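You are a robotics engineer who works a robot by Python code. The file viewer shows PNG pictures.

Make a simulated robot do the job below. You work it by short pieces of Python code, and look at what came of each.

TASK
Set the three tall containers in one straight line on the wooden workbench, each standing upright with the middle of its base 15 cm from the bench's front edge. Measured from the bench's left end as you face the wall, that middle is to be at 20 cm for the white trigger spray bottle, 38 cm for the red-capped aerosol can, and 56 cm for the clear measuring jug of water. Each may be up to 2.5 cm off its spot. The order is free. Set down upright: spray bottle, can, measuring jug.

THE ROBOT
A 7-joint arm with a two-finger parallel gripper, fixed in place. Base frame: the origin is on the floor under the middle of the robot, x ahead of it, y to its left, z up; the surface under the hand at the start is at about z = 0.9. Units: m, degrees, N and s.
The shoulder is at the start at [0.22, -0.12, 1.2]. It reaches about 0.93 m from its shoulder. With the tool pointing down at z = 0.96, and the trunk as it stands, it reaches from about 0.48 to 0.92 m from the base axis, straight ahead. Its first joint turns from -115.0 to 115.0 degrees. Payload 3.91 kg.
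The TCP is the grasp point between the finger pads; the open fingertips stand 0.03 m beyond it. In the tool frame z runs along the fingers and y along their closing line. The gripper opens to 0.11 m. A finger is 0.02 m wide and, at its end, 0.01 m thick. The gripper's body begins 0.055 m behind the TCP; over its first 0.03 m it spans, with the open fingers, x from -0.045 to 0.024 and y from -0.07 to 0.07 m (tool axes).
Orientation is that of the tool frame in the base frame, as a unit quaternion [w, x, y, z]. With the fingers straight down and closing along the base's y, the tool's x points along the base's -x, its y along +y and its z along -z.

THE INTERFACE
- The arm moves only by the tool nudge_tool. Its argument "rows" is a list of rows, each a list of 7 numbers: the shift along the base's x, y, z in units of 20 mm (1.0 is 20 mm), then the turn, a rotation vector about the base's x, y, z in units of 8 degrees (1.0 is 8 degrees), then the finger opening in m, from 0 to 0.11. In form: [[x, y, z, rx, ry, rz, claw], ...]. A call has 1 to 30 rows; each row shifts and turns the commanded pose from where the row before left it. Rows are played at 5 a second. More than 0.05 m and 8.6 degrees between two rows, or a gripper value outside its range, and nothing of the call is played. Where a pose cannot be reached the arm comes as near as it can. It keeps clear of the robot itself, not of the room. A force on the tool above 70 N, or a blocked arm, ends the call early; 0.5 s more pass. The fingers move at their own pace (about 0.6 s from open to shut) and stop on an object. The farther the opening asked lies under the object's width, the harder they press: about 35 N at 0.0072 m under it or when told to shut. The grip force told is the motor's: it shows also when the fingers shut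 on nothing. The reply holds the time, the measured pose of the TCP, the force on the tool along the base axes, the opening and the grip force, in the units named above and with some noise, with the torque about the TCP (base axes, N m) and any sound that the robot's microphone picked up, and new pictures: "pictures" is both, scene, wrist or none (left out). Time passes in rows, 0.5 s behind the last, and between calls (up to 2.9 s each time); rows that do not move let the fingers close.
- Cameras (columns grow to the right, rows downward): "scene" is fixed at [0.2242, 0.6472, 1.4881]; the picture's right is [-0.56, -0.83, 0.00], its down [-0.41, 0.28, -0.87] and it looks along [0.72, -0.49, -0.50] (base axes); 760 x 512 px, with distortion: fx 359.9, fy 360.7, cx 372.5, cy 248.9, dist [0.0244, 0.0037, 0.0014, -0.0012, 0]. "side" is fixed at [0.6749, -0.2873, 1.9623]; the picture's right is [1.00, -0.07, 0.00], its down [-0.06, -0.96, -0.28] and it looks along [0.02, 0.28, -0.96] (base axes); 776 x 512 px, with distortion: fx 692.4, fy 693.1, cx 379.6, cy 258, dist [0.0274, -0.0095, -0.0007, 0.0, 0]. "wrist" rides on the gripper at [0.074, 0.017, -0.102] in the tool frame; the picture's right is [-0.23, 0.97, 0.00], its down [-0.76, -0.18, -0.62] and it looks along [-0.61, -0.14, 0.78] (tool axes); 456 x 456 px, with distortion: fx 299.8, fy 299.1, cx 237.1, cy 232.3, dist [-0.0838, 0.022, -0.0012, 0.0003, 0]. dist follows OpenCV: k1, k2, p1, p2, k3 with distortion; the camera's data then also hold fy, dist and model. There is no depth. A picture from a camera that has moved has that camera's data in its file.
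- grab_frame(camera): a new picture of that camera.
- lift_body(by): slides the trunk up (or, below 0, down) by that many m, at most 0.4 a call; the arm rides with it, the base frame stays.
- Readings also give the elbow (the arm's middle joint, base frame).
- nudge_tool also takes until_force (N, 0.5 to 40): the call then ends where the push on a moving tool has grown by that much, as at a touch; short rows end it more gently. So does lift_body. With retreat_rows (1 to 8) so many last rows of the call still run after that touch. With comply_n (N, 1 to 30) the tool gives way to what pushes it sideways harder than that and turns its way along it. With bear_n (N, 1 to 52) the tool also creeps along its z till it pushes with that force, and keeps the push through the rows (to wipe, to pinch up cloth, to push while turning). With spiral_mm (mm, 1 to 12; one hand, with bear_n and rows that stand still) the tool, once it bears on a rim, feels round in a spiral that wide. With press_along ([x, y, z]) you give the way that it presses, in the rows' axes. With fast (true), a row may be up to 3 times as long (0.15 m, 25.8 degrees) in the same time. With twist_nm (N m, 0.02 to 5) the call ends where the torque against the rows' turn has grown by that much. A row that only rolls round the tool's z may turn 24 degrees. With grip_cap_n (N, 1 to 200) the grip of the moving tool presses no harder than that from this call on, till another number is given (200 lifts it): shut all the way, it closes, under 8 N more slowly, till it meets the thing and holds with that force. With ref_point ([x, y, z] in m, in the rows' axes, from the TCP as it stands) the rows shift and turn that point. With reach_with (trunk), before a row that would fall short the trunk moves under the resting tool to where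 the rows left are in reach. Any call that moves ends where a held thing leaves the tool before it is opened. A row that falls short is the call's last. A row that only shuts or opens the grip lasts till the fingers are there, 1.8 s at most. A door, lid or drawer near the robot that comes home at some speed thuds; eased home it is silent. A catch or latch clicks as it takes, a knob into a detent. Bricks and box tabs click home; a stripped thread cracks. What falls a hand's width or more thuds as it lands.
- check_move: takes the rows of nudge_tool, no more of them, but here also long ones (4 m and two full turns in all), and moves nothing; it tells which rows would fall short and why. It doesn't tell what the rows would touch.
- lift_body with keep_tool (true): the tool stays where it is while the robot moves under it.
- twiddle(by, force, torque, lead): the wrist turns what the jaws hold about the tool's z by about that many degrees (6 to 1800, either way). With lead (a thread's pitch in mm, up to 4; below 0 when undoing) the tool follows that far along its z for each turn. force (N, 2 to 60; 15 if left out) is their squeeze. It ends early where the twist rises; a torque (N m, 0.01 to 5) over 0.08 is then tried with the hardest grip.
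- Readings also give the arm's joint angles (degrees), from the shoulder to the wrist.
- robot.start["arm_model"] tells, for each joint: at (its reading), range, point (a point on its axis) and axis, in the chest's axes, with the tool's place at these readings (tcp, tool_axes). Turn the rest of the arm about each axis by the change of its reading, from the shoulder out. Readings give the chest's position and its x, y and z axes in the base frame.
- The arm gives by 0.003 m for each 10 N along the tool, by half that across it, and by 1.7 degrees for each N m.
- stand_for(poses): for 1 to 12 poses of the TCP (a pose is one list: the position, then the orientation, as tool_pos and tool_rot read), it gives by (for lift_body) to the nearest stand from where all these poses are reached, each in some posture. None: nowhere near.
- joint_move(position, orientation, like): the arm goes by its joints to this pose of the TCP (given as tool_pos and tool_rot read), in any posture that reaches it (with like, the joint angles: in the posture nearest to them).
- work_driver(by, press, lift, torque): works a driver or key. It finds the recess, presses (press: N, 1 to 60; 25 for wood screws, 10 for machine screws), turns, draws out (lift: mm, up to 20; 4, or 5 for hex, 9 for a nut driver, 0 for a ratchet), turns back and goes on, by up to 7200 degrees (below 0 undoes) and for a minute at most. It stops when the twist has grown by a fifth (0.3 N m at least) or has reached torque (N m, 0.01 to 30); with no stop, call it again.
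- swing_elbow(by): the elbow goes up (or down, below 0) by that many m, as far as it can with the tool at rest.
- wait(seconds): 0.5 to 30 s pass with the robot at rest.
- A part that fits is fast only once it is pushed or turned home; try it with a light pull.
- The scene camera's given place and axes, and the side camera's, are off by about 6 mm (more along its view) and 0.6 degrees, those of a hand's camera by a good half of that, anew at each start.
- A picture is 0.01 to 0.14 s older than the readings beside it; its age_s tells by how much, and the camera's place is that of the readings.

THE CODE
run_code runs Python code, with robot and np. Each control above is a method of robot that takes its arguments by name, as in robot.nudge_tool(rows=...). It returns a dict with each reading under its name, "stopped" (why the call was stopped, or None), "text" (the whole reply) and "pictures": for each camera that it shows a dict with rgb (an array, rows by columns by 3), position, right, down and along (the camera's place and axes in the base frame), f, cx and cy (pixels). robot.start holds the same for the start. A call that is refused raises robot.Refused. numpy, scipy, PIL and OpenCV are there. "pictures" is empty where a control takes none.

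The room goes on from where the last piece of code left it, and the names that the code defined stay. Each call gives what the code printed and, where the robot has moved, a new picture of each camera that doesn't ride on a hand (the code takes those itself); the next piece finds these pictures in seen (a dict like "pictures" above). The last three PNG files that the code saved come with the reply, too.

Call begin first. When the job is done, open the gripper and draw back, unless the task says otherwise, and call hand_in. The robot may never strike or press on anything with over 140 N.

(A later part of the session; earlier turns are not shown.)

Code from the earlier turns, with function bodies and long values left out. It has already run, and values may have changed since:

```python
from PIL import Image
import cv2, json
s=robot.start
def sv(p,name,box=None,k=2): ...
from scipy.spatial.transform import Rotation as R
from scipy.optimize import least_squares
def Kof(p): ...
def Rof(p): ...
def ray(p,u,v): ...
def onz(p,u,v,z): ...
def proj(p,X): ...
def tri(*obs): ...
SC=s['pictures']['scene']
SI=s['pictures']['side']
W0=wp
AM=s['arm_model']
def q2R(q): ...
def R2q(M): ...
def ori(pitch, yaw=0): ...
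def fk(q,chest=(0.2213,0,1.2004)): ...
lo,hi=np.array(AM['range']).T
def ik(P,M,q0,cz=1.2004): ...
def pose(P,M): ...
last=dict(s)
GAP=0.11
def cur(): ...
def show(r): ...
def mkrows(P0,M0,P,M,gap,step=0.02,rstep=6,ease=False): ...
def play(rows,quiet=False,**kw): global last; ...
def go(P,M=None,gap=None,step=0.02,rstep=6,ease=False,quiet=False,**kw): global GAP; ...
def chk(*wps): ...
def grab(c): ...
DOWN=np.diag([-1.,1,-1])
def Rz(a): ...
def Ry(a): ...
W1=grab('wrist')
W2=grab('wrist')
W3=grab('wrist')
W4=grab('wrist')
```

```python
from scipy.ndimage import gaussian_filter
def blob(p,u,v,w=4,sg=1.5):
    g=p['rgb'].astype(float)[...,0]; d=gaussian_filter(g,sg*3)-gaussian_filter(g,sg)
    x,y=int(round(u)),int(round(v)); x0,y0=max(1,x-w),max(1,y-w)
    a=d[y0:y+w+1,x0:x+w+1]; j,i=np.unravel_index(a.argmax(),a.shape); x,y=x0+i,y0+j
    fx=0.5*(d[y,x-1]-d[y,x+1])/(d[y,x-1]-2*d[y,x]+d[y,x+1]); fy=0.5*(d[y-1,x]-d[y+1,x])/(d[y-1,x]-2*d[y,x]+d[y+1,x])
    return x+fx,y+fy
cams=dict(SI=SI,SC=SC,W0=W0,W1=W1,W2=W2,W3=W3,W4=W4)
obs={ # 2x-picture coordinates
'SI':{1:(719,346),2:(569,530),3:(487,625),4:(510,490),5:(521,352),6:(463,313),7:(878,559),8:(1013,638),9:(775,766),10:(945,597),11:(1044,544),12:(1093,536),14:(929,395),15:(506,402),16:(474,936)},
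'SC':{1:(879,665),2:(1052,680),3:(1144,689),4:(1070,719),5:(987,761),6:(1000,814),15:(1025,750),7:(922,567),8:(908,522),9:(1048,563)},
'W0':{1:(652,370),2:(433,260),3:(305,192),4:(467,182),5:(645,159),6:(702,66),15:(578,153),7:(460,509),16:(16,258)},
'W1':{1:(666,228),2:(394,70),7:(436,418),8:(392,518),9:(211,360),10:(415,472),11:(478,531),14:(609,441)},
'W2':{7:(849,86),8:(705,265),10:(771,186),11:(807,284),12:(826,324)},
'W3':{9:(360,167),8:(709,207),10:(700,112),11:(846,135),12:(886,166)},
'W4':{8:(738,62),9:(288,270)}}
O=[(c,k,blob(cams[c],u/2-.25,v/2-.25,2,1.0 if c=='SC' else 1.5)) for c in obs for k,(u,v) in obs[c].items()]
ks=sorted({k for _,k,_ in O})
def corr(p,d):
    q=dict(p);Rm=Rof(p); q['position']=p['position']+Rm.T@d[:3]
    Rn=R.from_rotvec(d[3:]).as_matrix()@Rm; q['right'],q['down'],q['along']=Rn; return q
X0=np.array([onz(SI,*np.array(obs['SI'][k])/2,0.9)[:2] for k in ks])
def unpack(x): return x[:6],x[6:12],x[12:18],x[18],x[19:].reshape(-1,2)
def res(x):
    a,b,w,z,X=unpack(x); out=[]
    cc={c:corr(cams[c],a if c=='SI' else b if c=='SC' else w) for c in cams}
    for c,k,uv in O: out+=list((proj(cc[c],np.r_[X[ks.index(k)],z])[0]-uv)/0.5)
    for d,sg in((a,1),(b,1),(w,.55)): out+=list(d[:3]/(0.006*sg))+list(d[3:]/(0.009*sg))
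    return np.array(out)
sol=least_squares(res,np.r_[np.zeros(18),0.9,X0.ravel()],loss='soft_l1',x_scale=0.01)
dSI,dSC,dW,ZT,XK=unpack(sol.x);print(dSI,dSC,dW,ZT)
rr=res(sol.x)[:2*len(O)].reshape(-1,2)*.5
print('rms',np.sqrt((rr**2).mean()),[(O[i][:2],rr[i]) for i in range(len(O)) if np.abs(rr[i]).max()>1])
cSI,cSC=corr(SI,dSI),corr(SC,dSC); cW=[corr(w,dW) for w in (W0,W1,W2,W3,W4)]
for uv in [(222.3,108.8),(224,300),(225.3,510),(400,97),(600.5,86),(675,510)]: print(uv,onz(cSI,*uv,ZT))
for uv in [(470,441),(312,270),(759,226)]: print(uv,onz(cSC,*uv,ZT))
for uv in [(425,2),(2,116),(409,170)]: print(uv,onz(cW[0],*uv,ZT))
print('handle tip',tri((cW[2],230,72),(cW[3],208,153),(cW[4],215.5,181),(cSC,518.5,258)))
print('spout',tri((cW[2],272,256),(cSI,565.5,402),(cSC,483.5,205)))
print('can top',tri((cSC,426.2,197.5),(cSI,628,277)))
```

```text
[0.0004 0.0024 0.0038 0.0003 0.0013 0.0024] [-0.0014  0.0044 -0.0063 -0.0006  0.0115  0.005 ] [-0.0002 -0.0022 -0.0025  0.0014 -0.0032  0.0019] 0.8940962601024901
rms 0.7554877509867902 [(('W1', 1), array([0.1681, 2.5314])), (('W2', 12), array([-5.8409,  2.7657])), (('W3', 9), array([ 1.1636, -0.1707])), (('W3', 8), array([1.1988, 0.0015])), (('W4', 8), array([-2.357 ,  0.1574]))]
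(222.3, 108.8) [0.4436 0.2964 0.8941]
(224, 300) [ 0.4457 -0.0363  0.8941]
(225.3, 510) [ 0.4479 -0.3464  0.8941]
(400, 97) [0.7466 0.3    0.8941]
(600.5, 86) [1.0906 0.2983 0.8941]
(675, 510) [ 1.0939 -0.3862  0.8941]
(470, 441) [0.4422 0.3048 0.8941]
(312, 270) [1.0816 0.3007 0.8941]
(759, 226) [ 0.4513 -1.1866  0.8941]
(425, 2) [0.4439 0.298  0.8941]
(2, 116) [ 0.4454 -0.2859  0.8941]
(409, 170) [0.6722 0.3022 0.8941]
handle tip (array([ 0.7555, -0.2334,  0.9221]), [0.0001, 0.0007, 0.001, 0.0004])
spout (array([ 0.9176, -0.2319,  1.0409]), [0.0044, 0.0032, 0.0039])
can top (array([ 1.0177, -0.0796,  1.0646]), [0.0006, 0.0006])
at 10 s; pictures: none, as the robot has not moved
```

```python
def rect(p,org,eu,ev,w,h,res=0.0004):
    nu,nv=int(w/res),int(h/res);U,V=np.meshgrid(np.arange(nu)*res,np.arange(nv)*res)
    X=np.array(org)+U[...,None]*np.array(eu)+V[...,None]*np.array(ev)
    uv=proj(p,X.reshape(-1,3)).reshape(nv,nu,2).astype(np.float32)
    return cv2.remap(p['rgb'],uv[...,0],uv[...,1],cv2.INTER_CUBIC)
def grid(im,u0,v0,su,sv_,res=0.0004,st=0.02):
    im=im.copy();h,w=im.shape[:2]
    for i in range(int(w*res/st)+1):
        x=int(round(i*st/res));cv2.line(im,(x,0),(x,h),(0,90,255),1);cv2.putText(im,'%.2f'%(u0+su*i*st),(x+1,10),0,0.35,(0,0,0),1)
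    for i in range(1,int(h*res/st)+1):
        y=int(round(i*st/res));cv2.line(im,(0,y),(w,y),(0,90,255),1);cv2.putText(im,'%.2f'%(v0+sv_*i*st),(1,y-2),0,0.35,(0,0,0),1)
    return im
ims=[grid(rect(p,(0.72,-0.233,1.08),(1,0,0),(0,0,-1),0.22,0.2),0.72,1.08,1,-1) for p in (cW[4],cW[3],cSC)]
Image.fromarray(np.hstack(ims)).save('prof.png')
```

```text
at 10 s; pictures: prof.png
```

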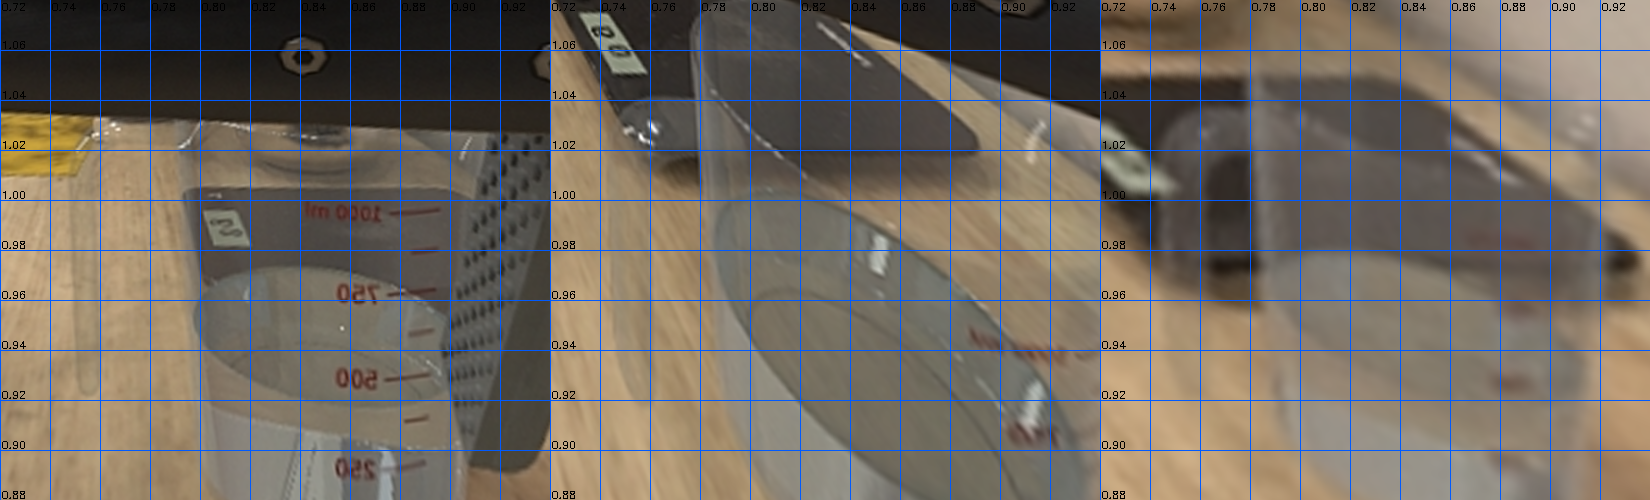

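```python
go((0.72,-0.09,1.16),Rz(-50)@Ry(-15)@DOWN,quiet=True)
go((0.745,-0.233,1.13),DOWN,gap=0.06,quiet=True)
go((0.755,-0.233,1.075),DOWN,step=0.01)
go((0.755,-0.233,1.075),DOWN,step=0.01)
W5=corr(grab('wrist'),dW)
def mark(p,pts,name,box=None,k=2,lines=()):
    im=Image.fromarray(p['rgb']);box=box or (0,0,im.width,im.height);im=im.crop(box);im=np.array(im.resize((int(im.width*k),int(im.height*k)),Image.LANCZOS))
    f=lambda X:((proj(p,X)+0.5-box[:2])*k-0.5)
    if len(pts):
        for u,v in f(np.array(pts)): cv2.circle(im,(int(round(u)),int(round(v))),3,(255,0,255),-1)
    for L in lines: cv2.polylines(im,[np.round(f(np.array(L))).astype(np.int32)],False,(0,255,0),1)
    Image.fromarray(im).save(name)
def circ(x,y,z,r,r2=None): 
    t=np.linspace(0,2*np.pi,60);return np.c_[x+r*np.cos(t),y+(r2 or r)*np.sin(t),z+0*t]
mark(W5,[(0.754,-0.233,z) for z in (0.922,0.95,0.975,1.0,1.025)],'w.png',lines=[circ(0.851,-0.2324,0.897,0.046),circ(0.851,-0.2324,1.047,0.06)])
```

```text
{'stopped': None, 'clock': 16.1, 'tool_pos': [0.7533, -0.2341, 1.0751], 'tool_rot': [0.003, 0.002, 1.0, 0.001], 'contact_force': [0.4, 0.5, 0.3], 'torque': [-0.03, 0.0, 0.03], 'finger_gap': 0.06, 'grip_force': 0.1, 'joint angles': [6.9, 38.2, -7.5, 93.6, 6.3, 48.3, -16.8], 'elbow': [0.4845, -0.1576, 1.4756], 'chest position': [0.2213, -0.0013, 1.1992]}
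  > joints allow a turn about the tool's z of: [230.0, -200.0]
{'stopped': None, 'clock': 16.9, 'tool_pos': [0.7553, -0.2345, 1.0757], 'tool_rot': [-0.001, -0.004, 1.0, -0.002], 'contact_force': [-1.1, -0.2, 0.6], 'torque': [0.01, 0.01, -0.02], 'finger_gap': 0.06, 'grip_force': 0.1, 'joint angles': [6.5, 38.4, -7.6, 93.1, 5.8, 48.9, -16.7], 'elbow': [0.4855, -0.1548, 1.4755], 'chest position': [0.2213, -0.0013, 1.1992]}
  > joints allow a turn about the tool's z of: [230.0, -200.0]
at 17 s; pictures: scene, side, w.png
```

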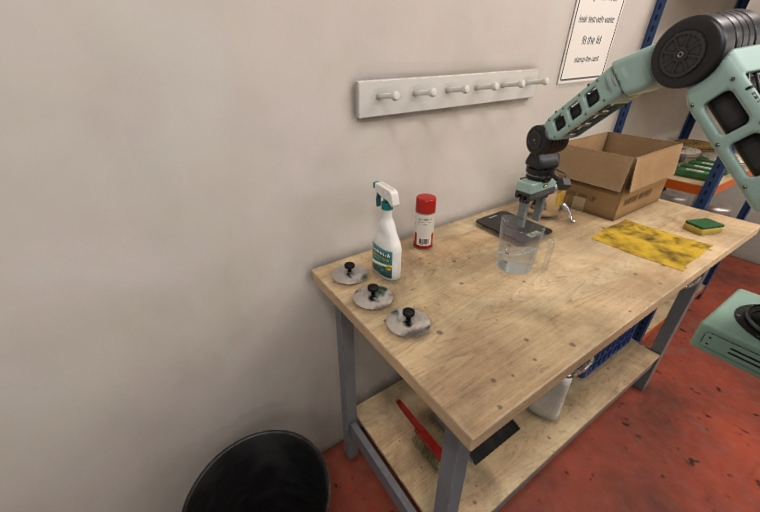

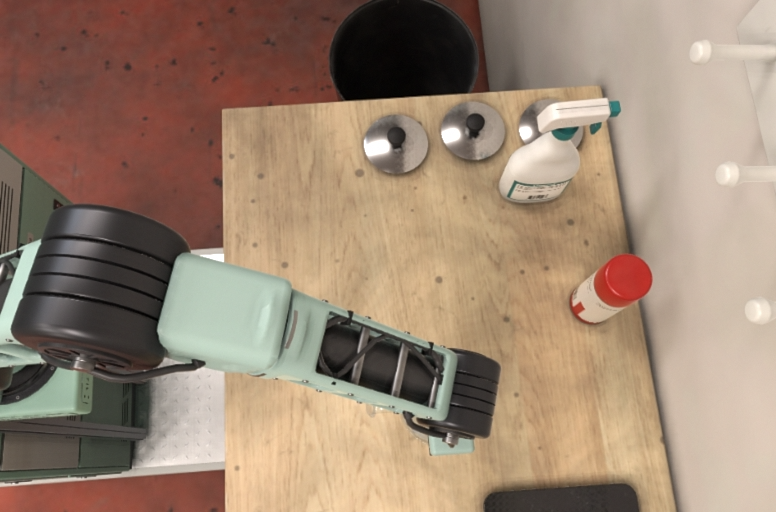

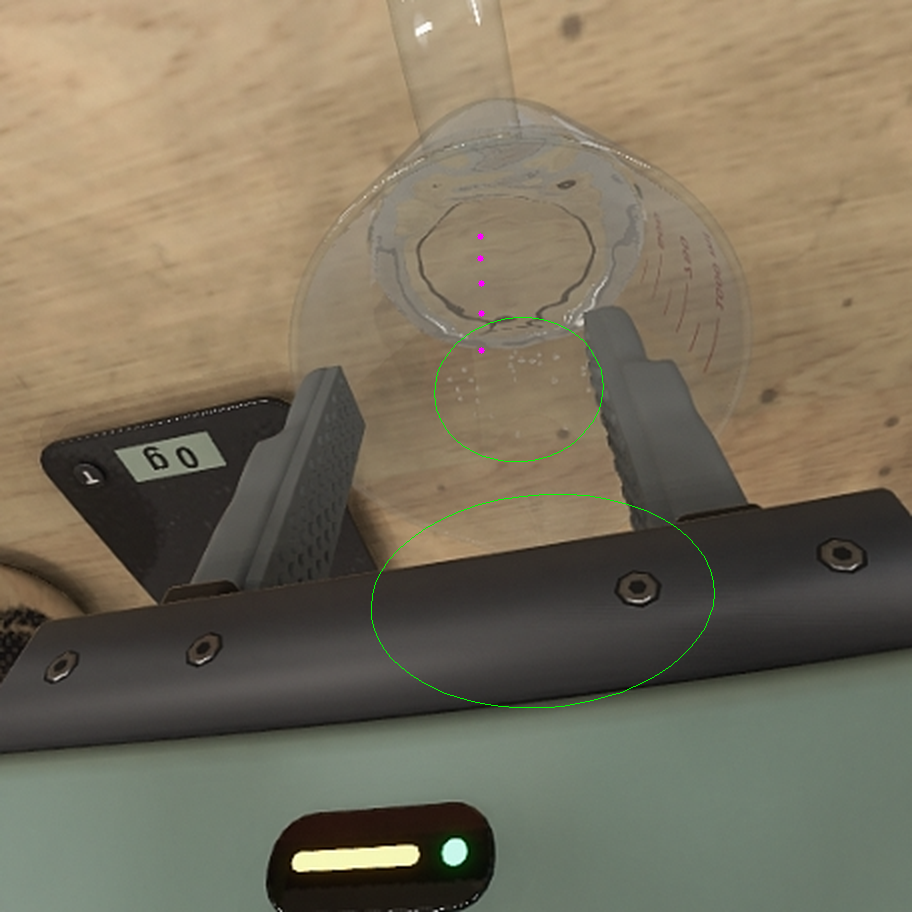

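```python
sv(seen['scene'],'sc0.png',(460,170,580,290),7)
go((0.755,-0.2345,1.16),DOWN,step=0.01)
r=robot.wait(seconds=2);last=r;show(r)
W6=corr(grab('wrist'),dW);sv(W6,'w.png')
sv(grab('scene'),'sc1.png',(460,170,580,290),7)
```

```text
{'stopped': None, 'clock': 22.1, 'tool_pos': [0.7546, -0.2328, 1.1605], 'tool_rot': [0.0, 0.001, 1.0, -0.003], 'contact_force': [-0.3, 0.4, 0.1], 'torque': [-0.02, 0.0, 0.02], 'finger_gap': 0.06, 'grip_force': 0.2, 'joint angles': [6.0, 32.0, -8.3, 88.5, 4.8, 59.8, -15.3], 'elbow': [0.4555, -0.1507, 1.5022], 'chest position': [0.2212, -0.0012, 1.1993]}
  > joints allow a turn about the tool's z of: [230.0, -200.0]
{'stopped': None, 'clock': 24.2, 'tool_pos': [0.7546, -0.2328, 1.16], 'tool_rot': [-0.001, 0.001, 1.0, -0.003], 'contact_force': [-0.1, 0.4, 0.2], 'torque': [-0.01, 0.01, -0.01], 'finger_gap': 0.06, 'grip_force': 0.0, 'joint angles': [6.0, 32.1, -8.3, 88.5, 4.8, 59.7, -15.3], 'elbow': [0.4555, -0.1507, 1.5022], 'chest position': [0.2213, -0.0013, 1.1992]}
  > mean force: [-0.18, 0.01, 0.23]
at 24 s; pictures: scene, side, sc0.png, w.png, sc1.png
```

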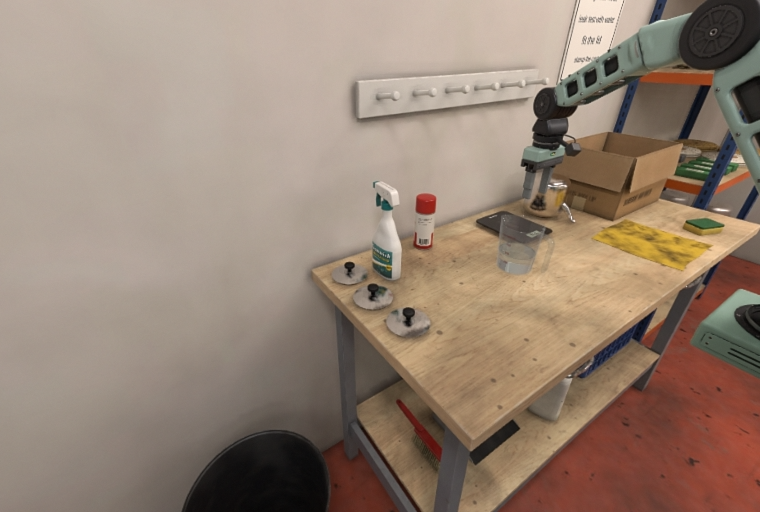

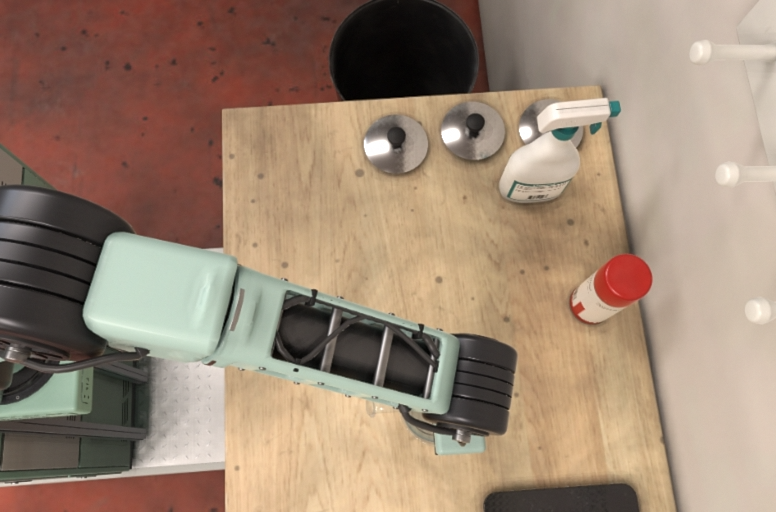

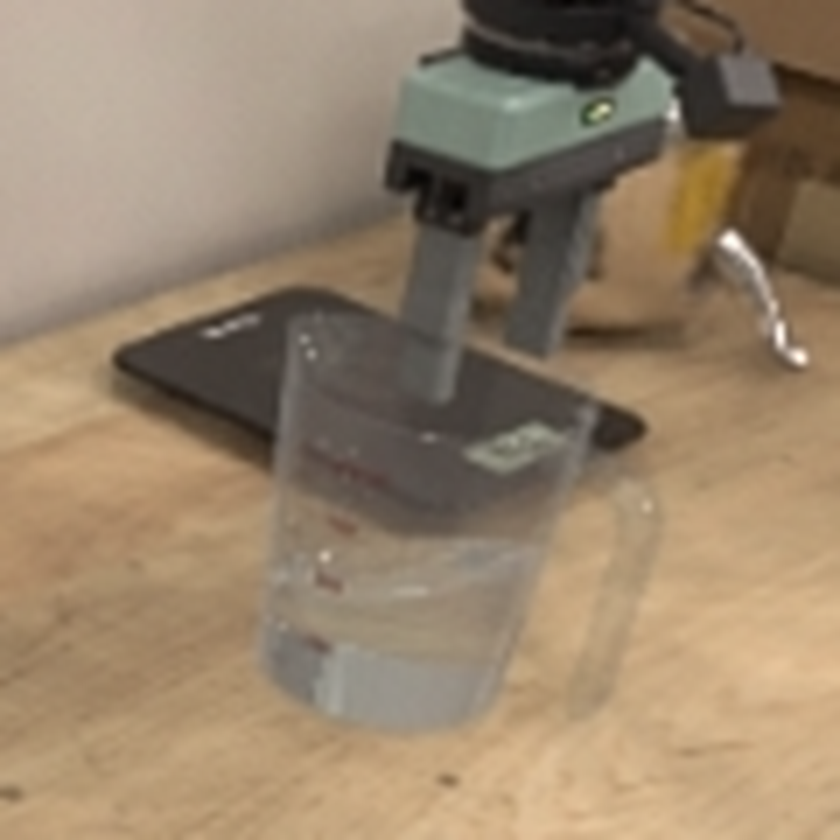

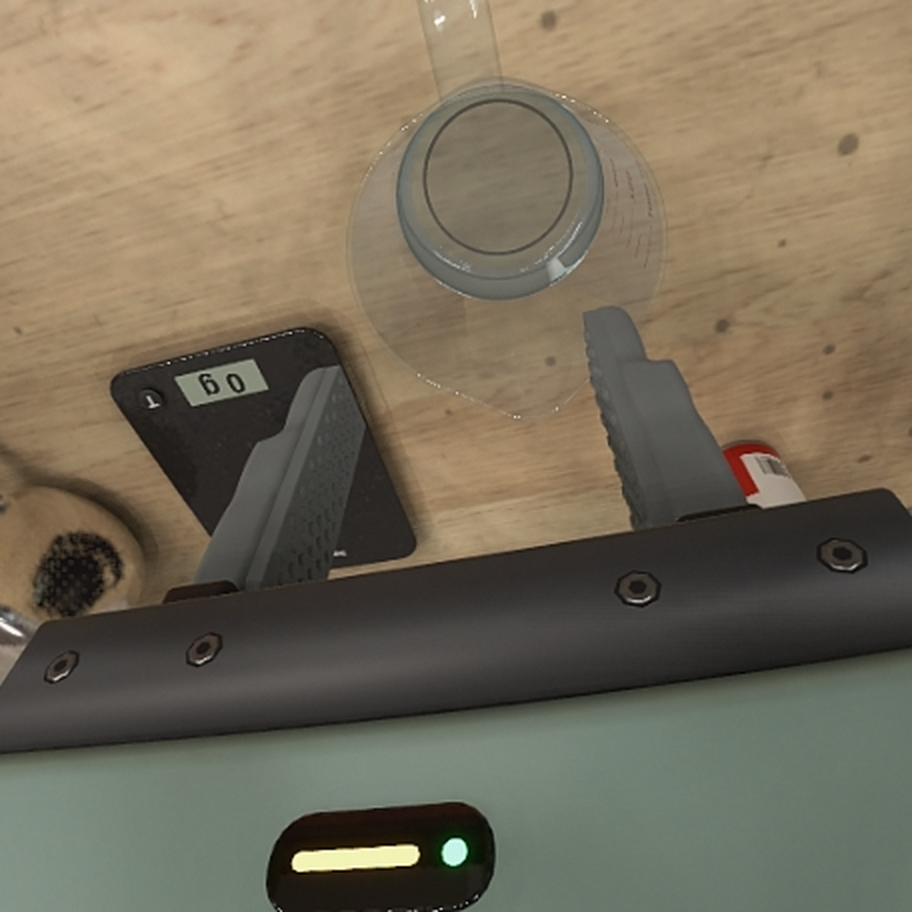

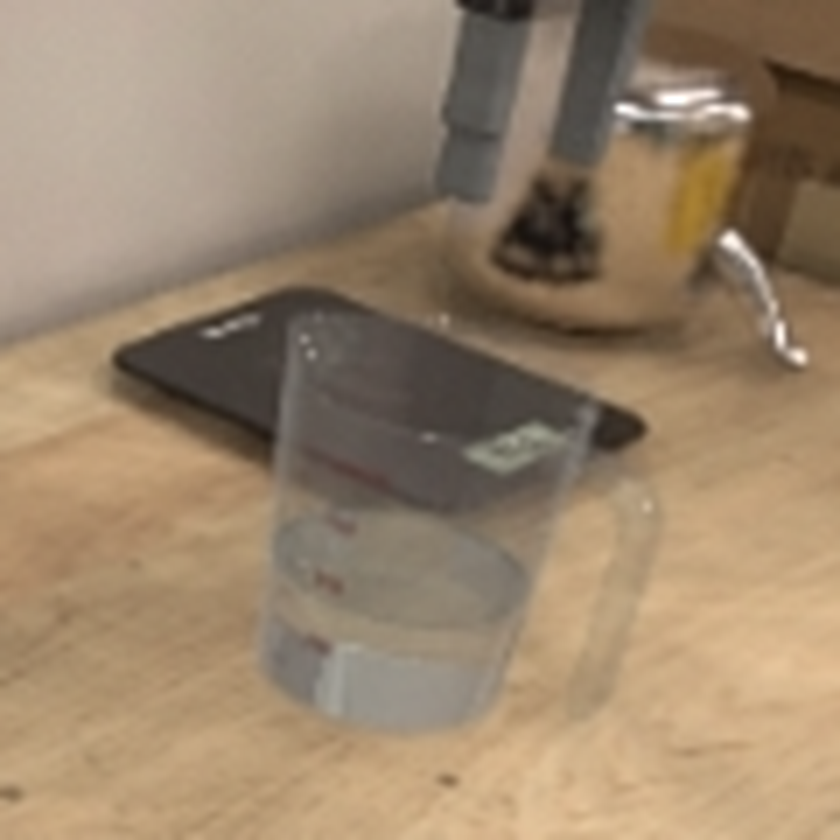

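```python
print('base',onz(W6,249.5,88,0.9), 'spout',onz(W6,265,210,1.045))
print('handle tip by scene',onz(cSC,460+583/7,170+715/7,0.922))
go((0.62,-0.22,1.15),DOWN,quiet=True)
W7=corr(grab('wrist'),dW)
go((0.655,-0.223,1.11),DOWN,step=0.01)
W8=corr(grab('wrist'),dW)
c=onz(W6,249.5,88,0.9)
for W,n in((W7,'w7.png'),(W8,'w8.png')):
    mark(W,[(c[0]-0.097,c[1],z) for z in (0.922,0.95,0.975,1.0,1.025)],n,lines=[circ(c[0],c[1],0.897,0.046),circ(c[0],c[1],1.047,0.06)])
```

```text
base [ 0.7576 -0.2206  0.9   ] spout [ 0.8261 -0.2254  1.045 ]
handle tip by scene [ 0.6673 -0.2256  0.922 ]
{'stopped': None, 'clock': 27.6, 'tool_pos': [0.6558, -0.2217, 1.1123], 'tool_rot': [-0.001, -0.002, 1.0, 0.003], 'contact_force': [0.3, -0.6, -1.5], 'torque': [-0.04, 0.01, 0.05], 'finger_gap': 0.06, 'grip_force': 0.1, 'joint angles': [6.7, 23.2, -7.9, 113.3, 4.8, 43.9, -17.8], 'elbow': [0.4046, -0.1479, 1.537], 'chest position': [0.2212, -0.0013, 1.1993]}
  > joints allow a turn about the tool's z of: [240.0, -210.0]
at 28 s; pictures: scene, side, w7.png, w8.png
```

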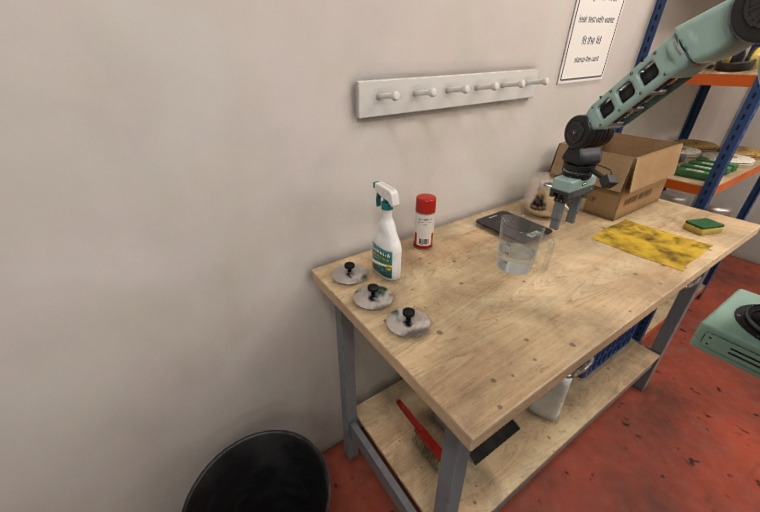

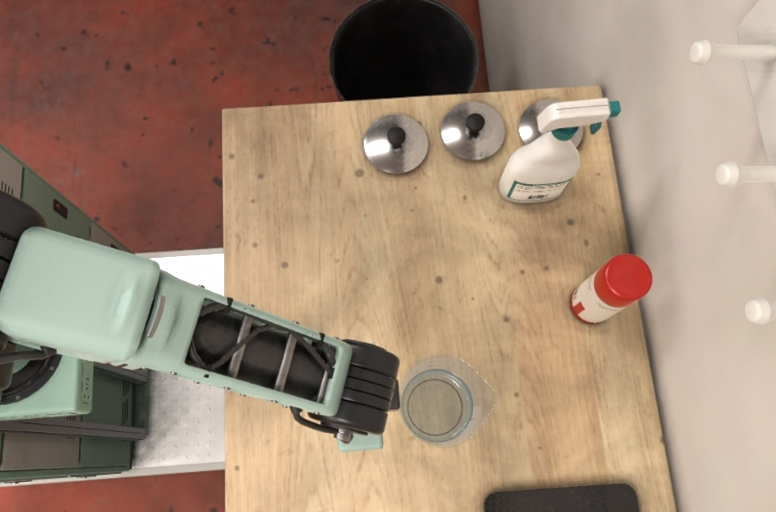

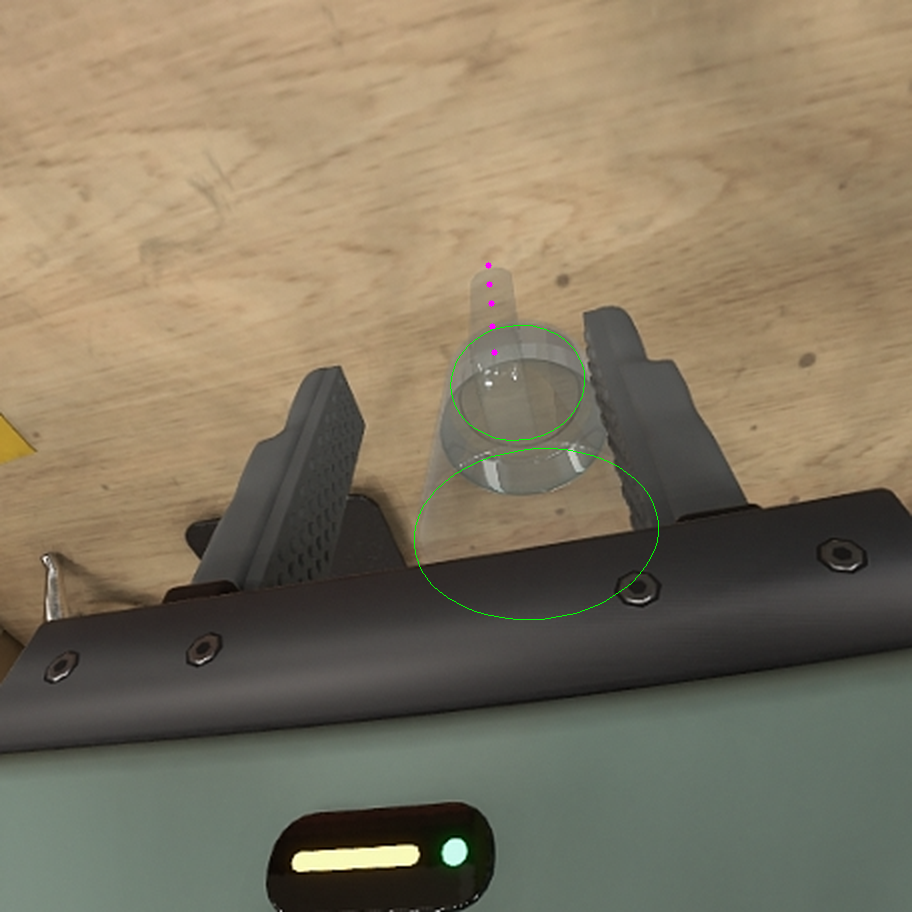

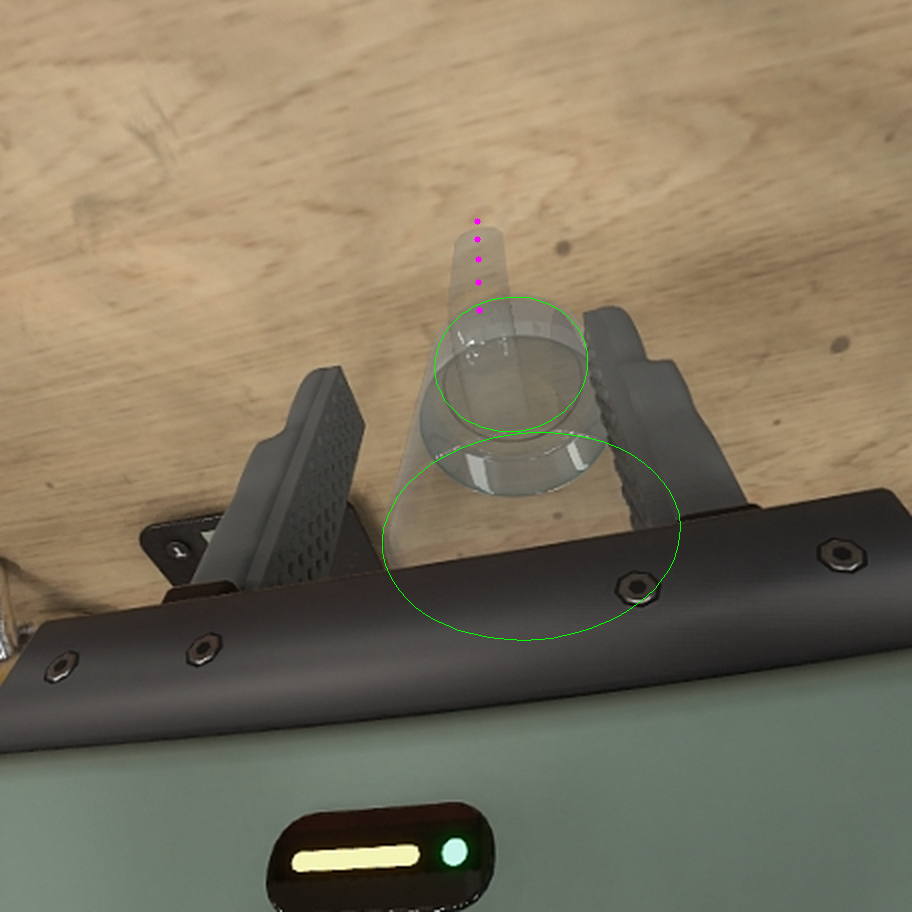

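```python
cs=corr(seen['scene'],dSC);ci=corr(seen['side'],dSI)
H,e=tri((W7,245.5,134),(W8,239.5,114.5),(cSC,460+583/7,170+715/7));print(H,e)
print('centre side',onz(ci,434.5,407,0.9),'old',onz(cSI,494.5+1,411.5,0.9))
hx,hy=H[0]-0.001,H[1]
go((hx,hy,1.07),DOWN,step=0.005,until_force=4)
W9=corr(grab('wrist'),dW)
mark(W9,[(hx,hy,z) for z in (0.922,0.95,0.975,1.0,1.025)],'w.png')
mark(corr(grab('scene'),dSC),[(hx,hy,z) for z in (0.922,0.95,0.975,1.0,1.025)],'sc.png',(480,180,600,300),7)
```

```text
[ 0.6633 -0.2194  0.9258] [0.0015, 0.0008, 0.0009]
centre side [ 0.761  -0.2214  0.9   ] old [ 0.8513 -0.2336  0.9   ]
{'stopped': None, 'clock': 29.9, 'tool_pos': [0.6628, -0.2195, 1.0682], 'tool_rot': [-0.003, 0.002, 1.0, 0.0], 'contact_force': [0.4, 0.5, 0.0], 'torque': [0.01, -0.07, 0.04], 'finger_gap': 0.06, 'grip_force': 0.0, 'joint angles': [5.3, 28.6, -8.9, 113.6, 6.5, 38.4, -18.1], 'elbow': [0.4331, -0.1444, 1.5156], 'chest position': [0.2212, -0.0012, 1.199]}
  > joints allow a turn about the tool's z of: [240.0, -210.0]
at 30 s; pictures: scene, side, w.png, sc.png
```

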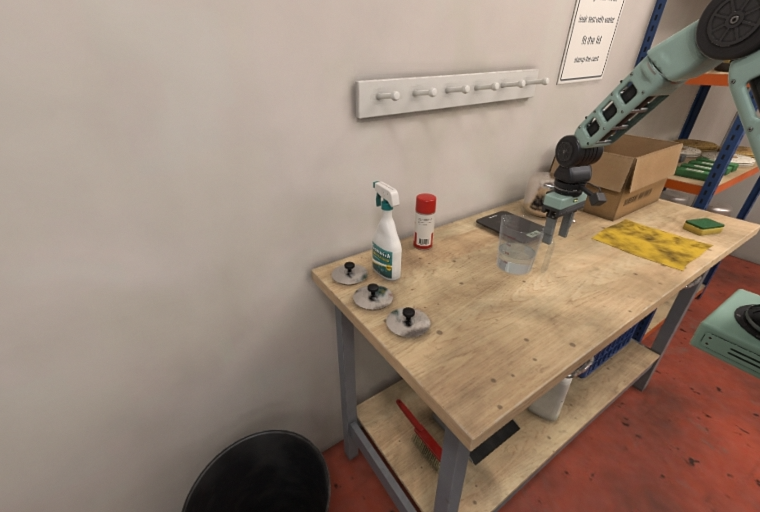

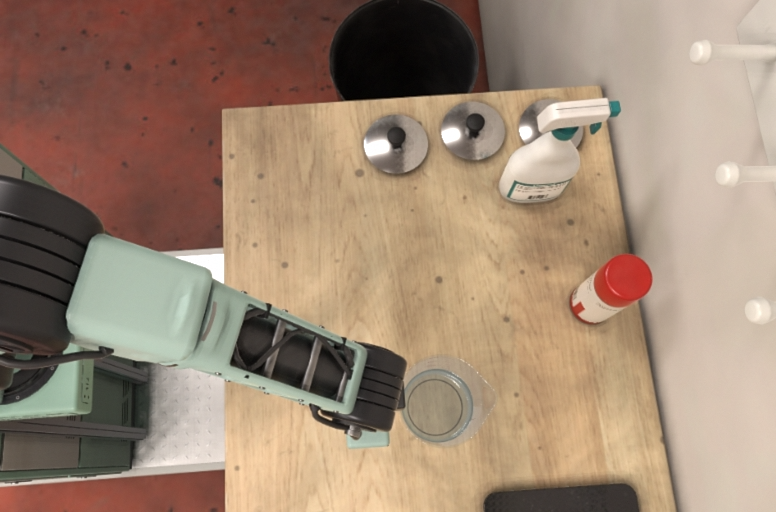

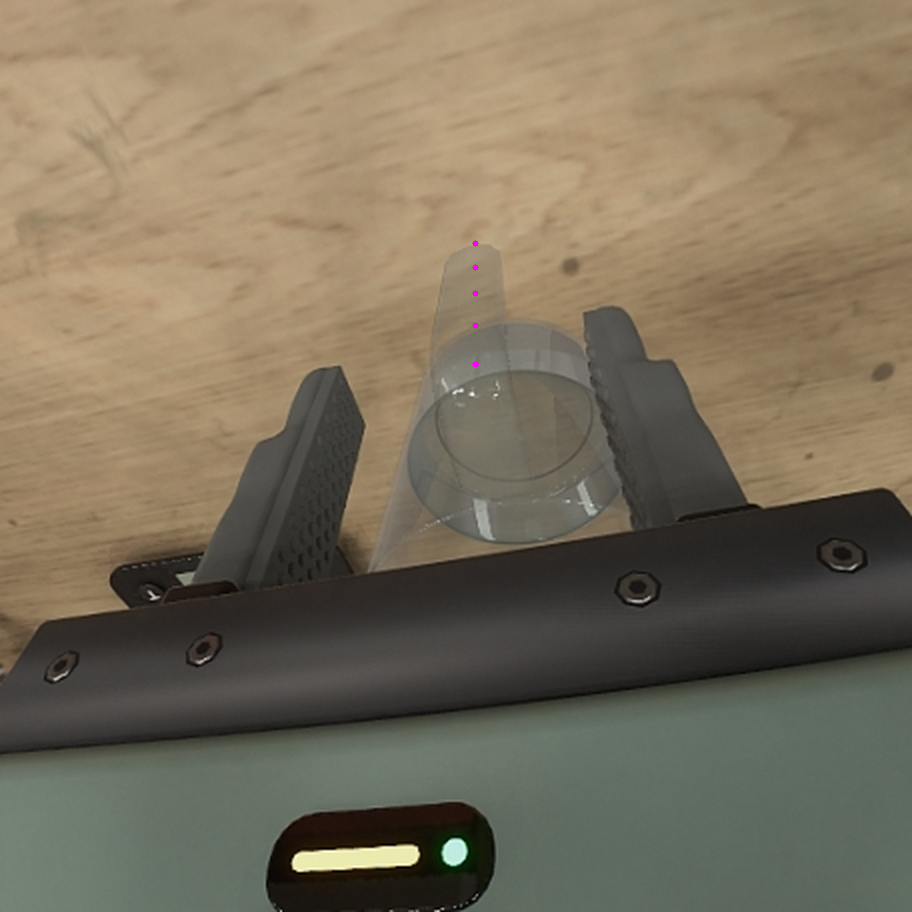

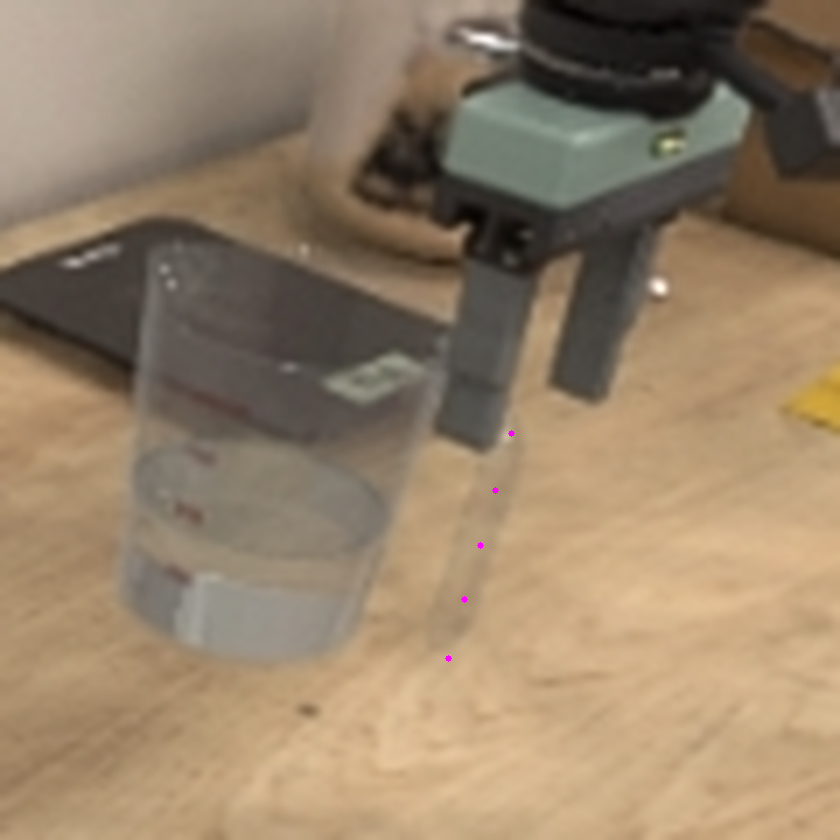

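```python
hx,hy=0.6635,-0.2200
go((hx,hy,1.005),DOWN,step=0.005,until_force=4)
W9=corr(grab('wrist'),dW)
mark(W9,[(hx,hy,z) for z in (0.922,0.95,0.975,1.0,1.025)],'w.png')
mark(corr(grab('scene'),dSC),[],'sc.png',(480,180,600,300),7)
```

```text
{'stopped': None, 'clock': 33.0, 'tool_pos': [0.6634, -0.2188, 1.0044], 'tool_rot': [0.004, -0.003, 1.0, -0.001], 'contact_force': [0.0, 0.0, -0.2], 'torque': [-0.03, 0.0, 0.0], 'finger_gap': 0.06, 'grip_force': 0.0, 'joint angles': [7.2, 35.8, -6.7, 115.3, 8.1, 28.8, -20.0], 'elbow': [0.4695, -0.156, 1.4863], 'chest position': [0.2212, -0.0012, 1.199]}
  > joints allow a turn about the tool's z of: [240.0, -210.0]
at 33 s; pictures: scene, side, w.png, sc.png
```

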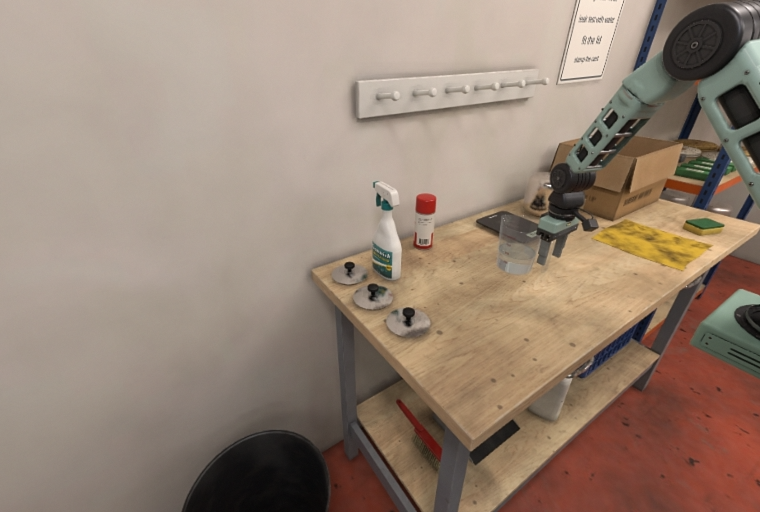

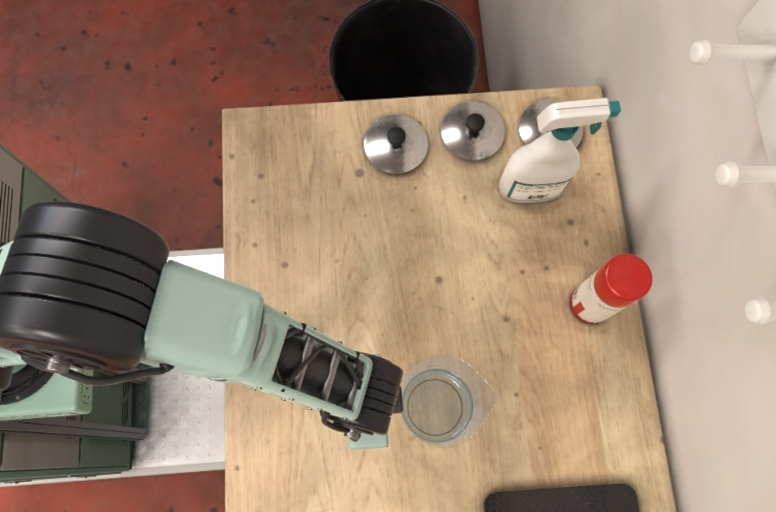

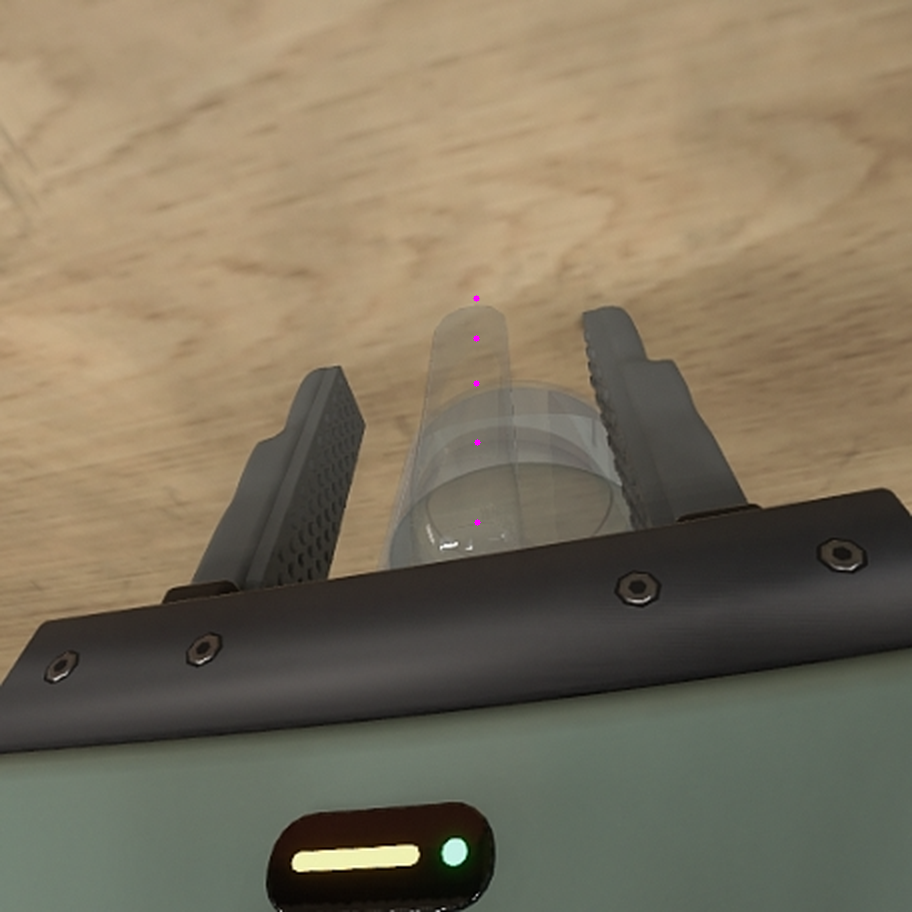

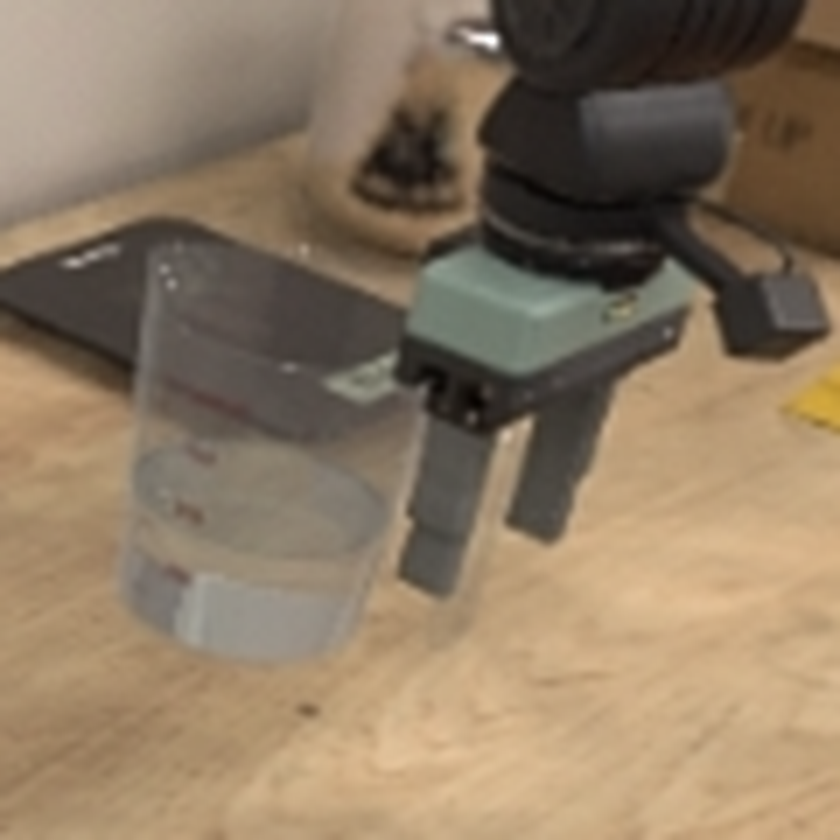

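```python
chk(((hx,hy,1.03),DOWN),((0.499,-0.261,1.03),DOWN),((0.499,-0.261,1.0),DOWN))
go((hx+0.0005,-0.221,1.003),DOWN,step=0.002,quiet=True)
def grip(gs,**kw):
    global GAP
    GAP=gs[-1]; return play([[0,0,0,0,0,0,g] for g in gs],**kw)
grip([0.045,0.035,0.028,0.024,0.02,0.016,0.01,0.0,0.0,0.0])
Wg=corr(grab('wrist'),dW);sv(Wg,'w0.png')
if 0.01<last['finger_gap']<0.03:
    P0,M0=cur();PG=P0.copy()
    go(P0+[0,0,0.015],step=0.002)
    last=robot.wait(seconds=1);show(last)
    Wl=corr(grab('wrist'),dW);sv(Wl,'w1.png')
mark(corr(grab('scene'),dSC),[],'sc.png',(480,180,600,300),7)
```

```text
every row is in reach
{'stopped': None, 'clock': 36.1, 'tool_pos': [0.6633, -0.2203, 1.004], 'tool_rot': [0.001, 0.0, 1.0, 0.0], 'contact_force': [-0.4, 0.2, 0.7], 'torque': [-0.03, 0.08, 0.02], 'finger_gap': 0.0218, 'grip_force': 35.3, 'joint angles': [7.4, 36.2, -6.8, 114.9, 8.2, 29.2, -19.8], 'elbow': [0.474, -0.1557, 1.4862], 'chest position': [0.2212, -0.0013, 1.199]}
  > mean force: [-0.07, 0.1, 0.21]
  > joints allow a turn about the tool's z of: [240.0, -210.0]
{'stopped': None, 'clock': 38.9, 'tool_pos': [0.6637, -0.2207, 1.0184], 'tool_rot': [-0.002, 0.002, 1.0, 0.002], 'contact_force': [-0.7, 0.5, -5.4], 'torque': [-0.02, 0.56, -0.01], 'finger_gap': 0.0218, 'grip_force': 35.1, 'joint angles': [7.2, 34.3, -7.1, 114.5, 7.8, 31.8, -19.6], 'elbow': [0.4626, -0.1554, 1.4935], 'chest position': [0.2215, -0.0013, 1.1989]}
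  > joints allow a turn about the tool's z of: [240.0, -210.0]
{'stopped': None, 'clock': 39.9, 'tool_pos': [0.6633, -0.2208, 1.0185], 'tool_rot': [-0.001, 0.002, 1.0, 0.001], 'contact_force': [0.5, 0.3, -5.1], 'torque': [0.02, 0.51, 0.02], 'finger_gap': 0.0218, 'grip_force': 35.1, 'joint angles': [7.2, 34.2, -7.2, 114.7, 7.8, 31.6, -19.5], 'elbow': [0.462, -0.1562, 1.4953], 'chest position': [0.2214, -0.0013, 1.1989]}
  > mean force: [-0.13, -0.22, -5.43]
at 40 s; pictures: scene, side, w0.png, w1.png, sc.png
```

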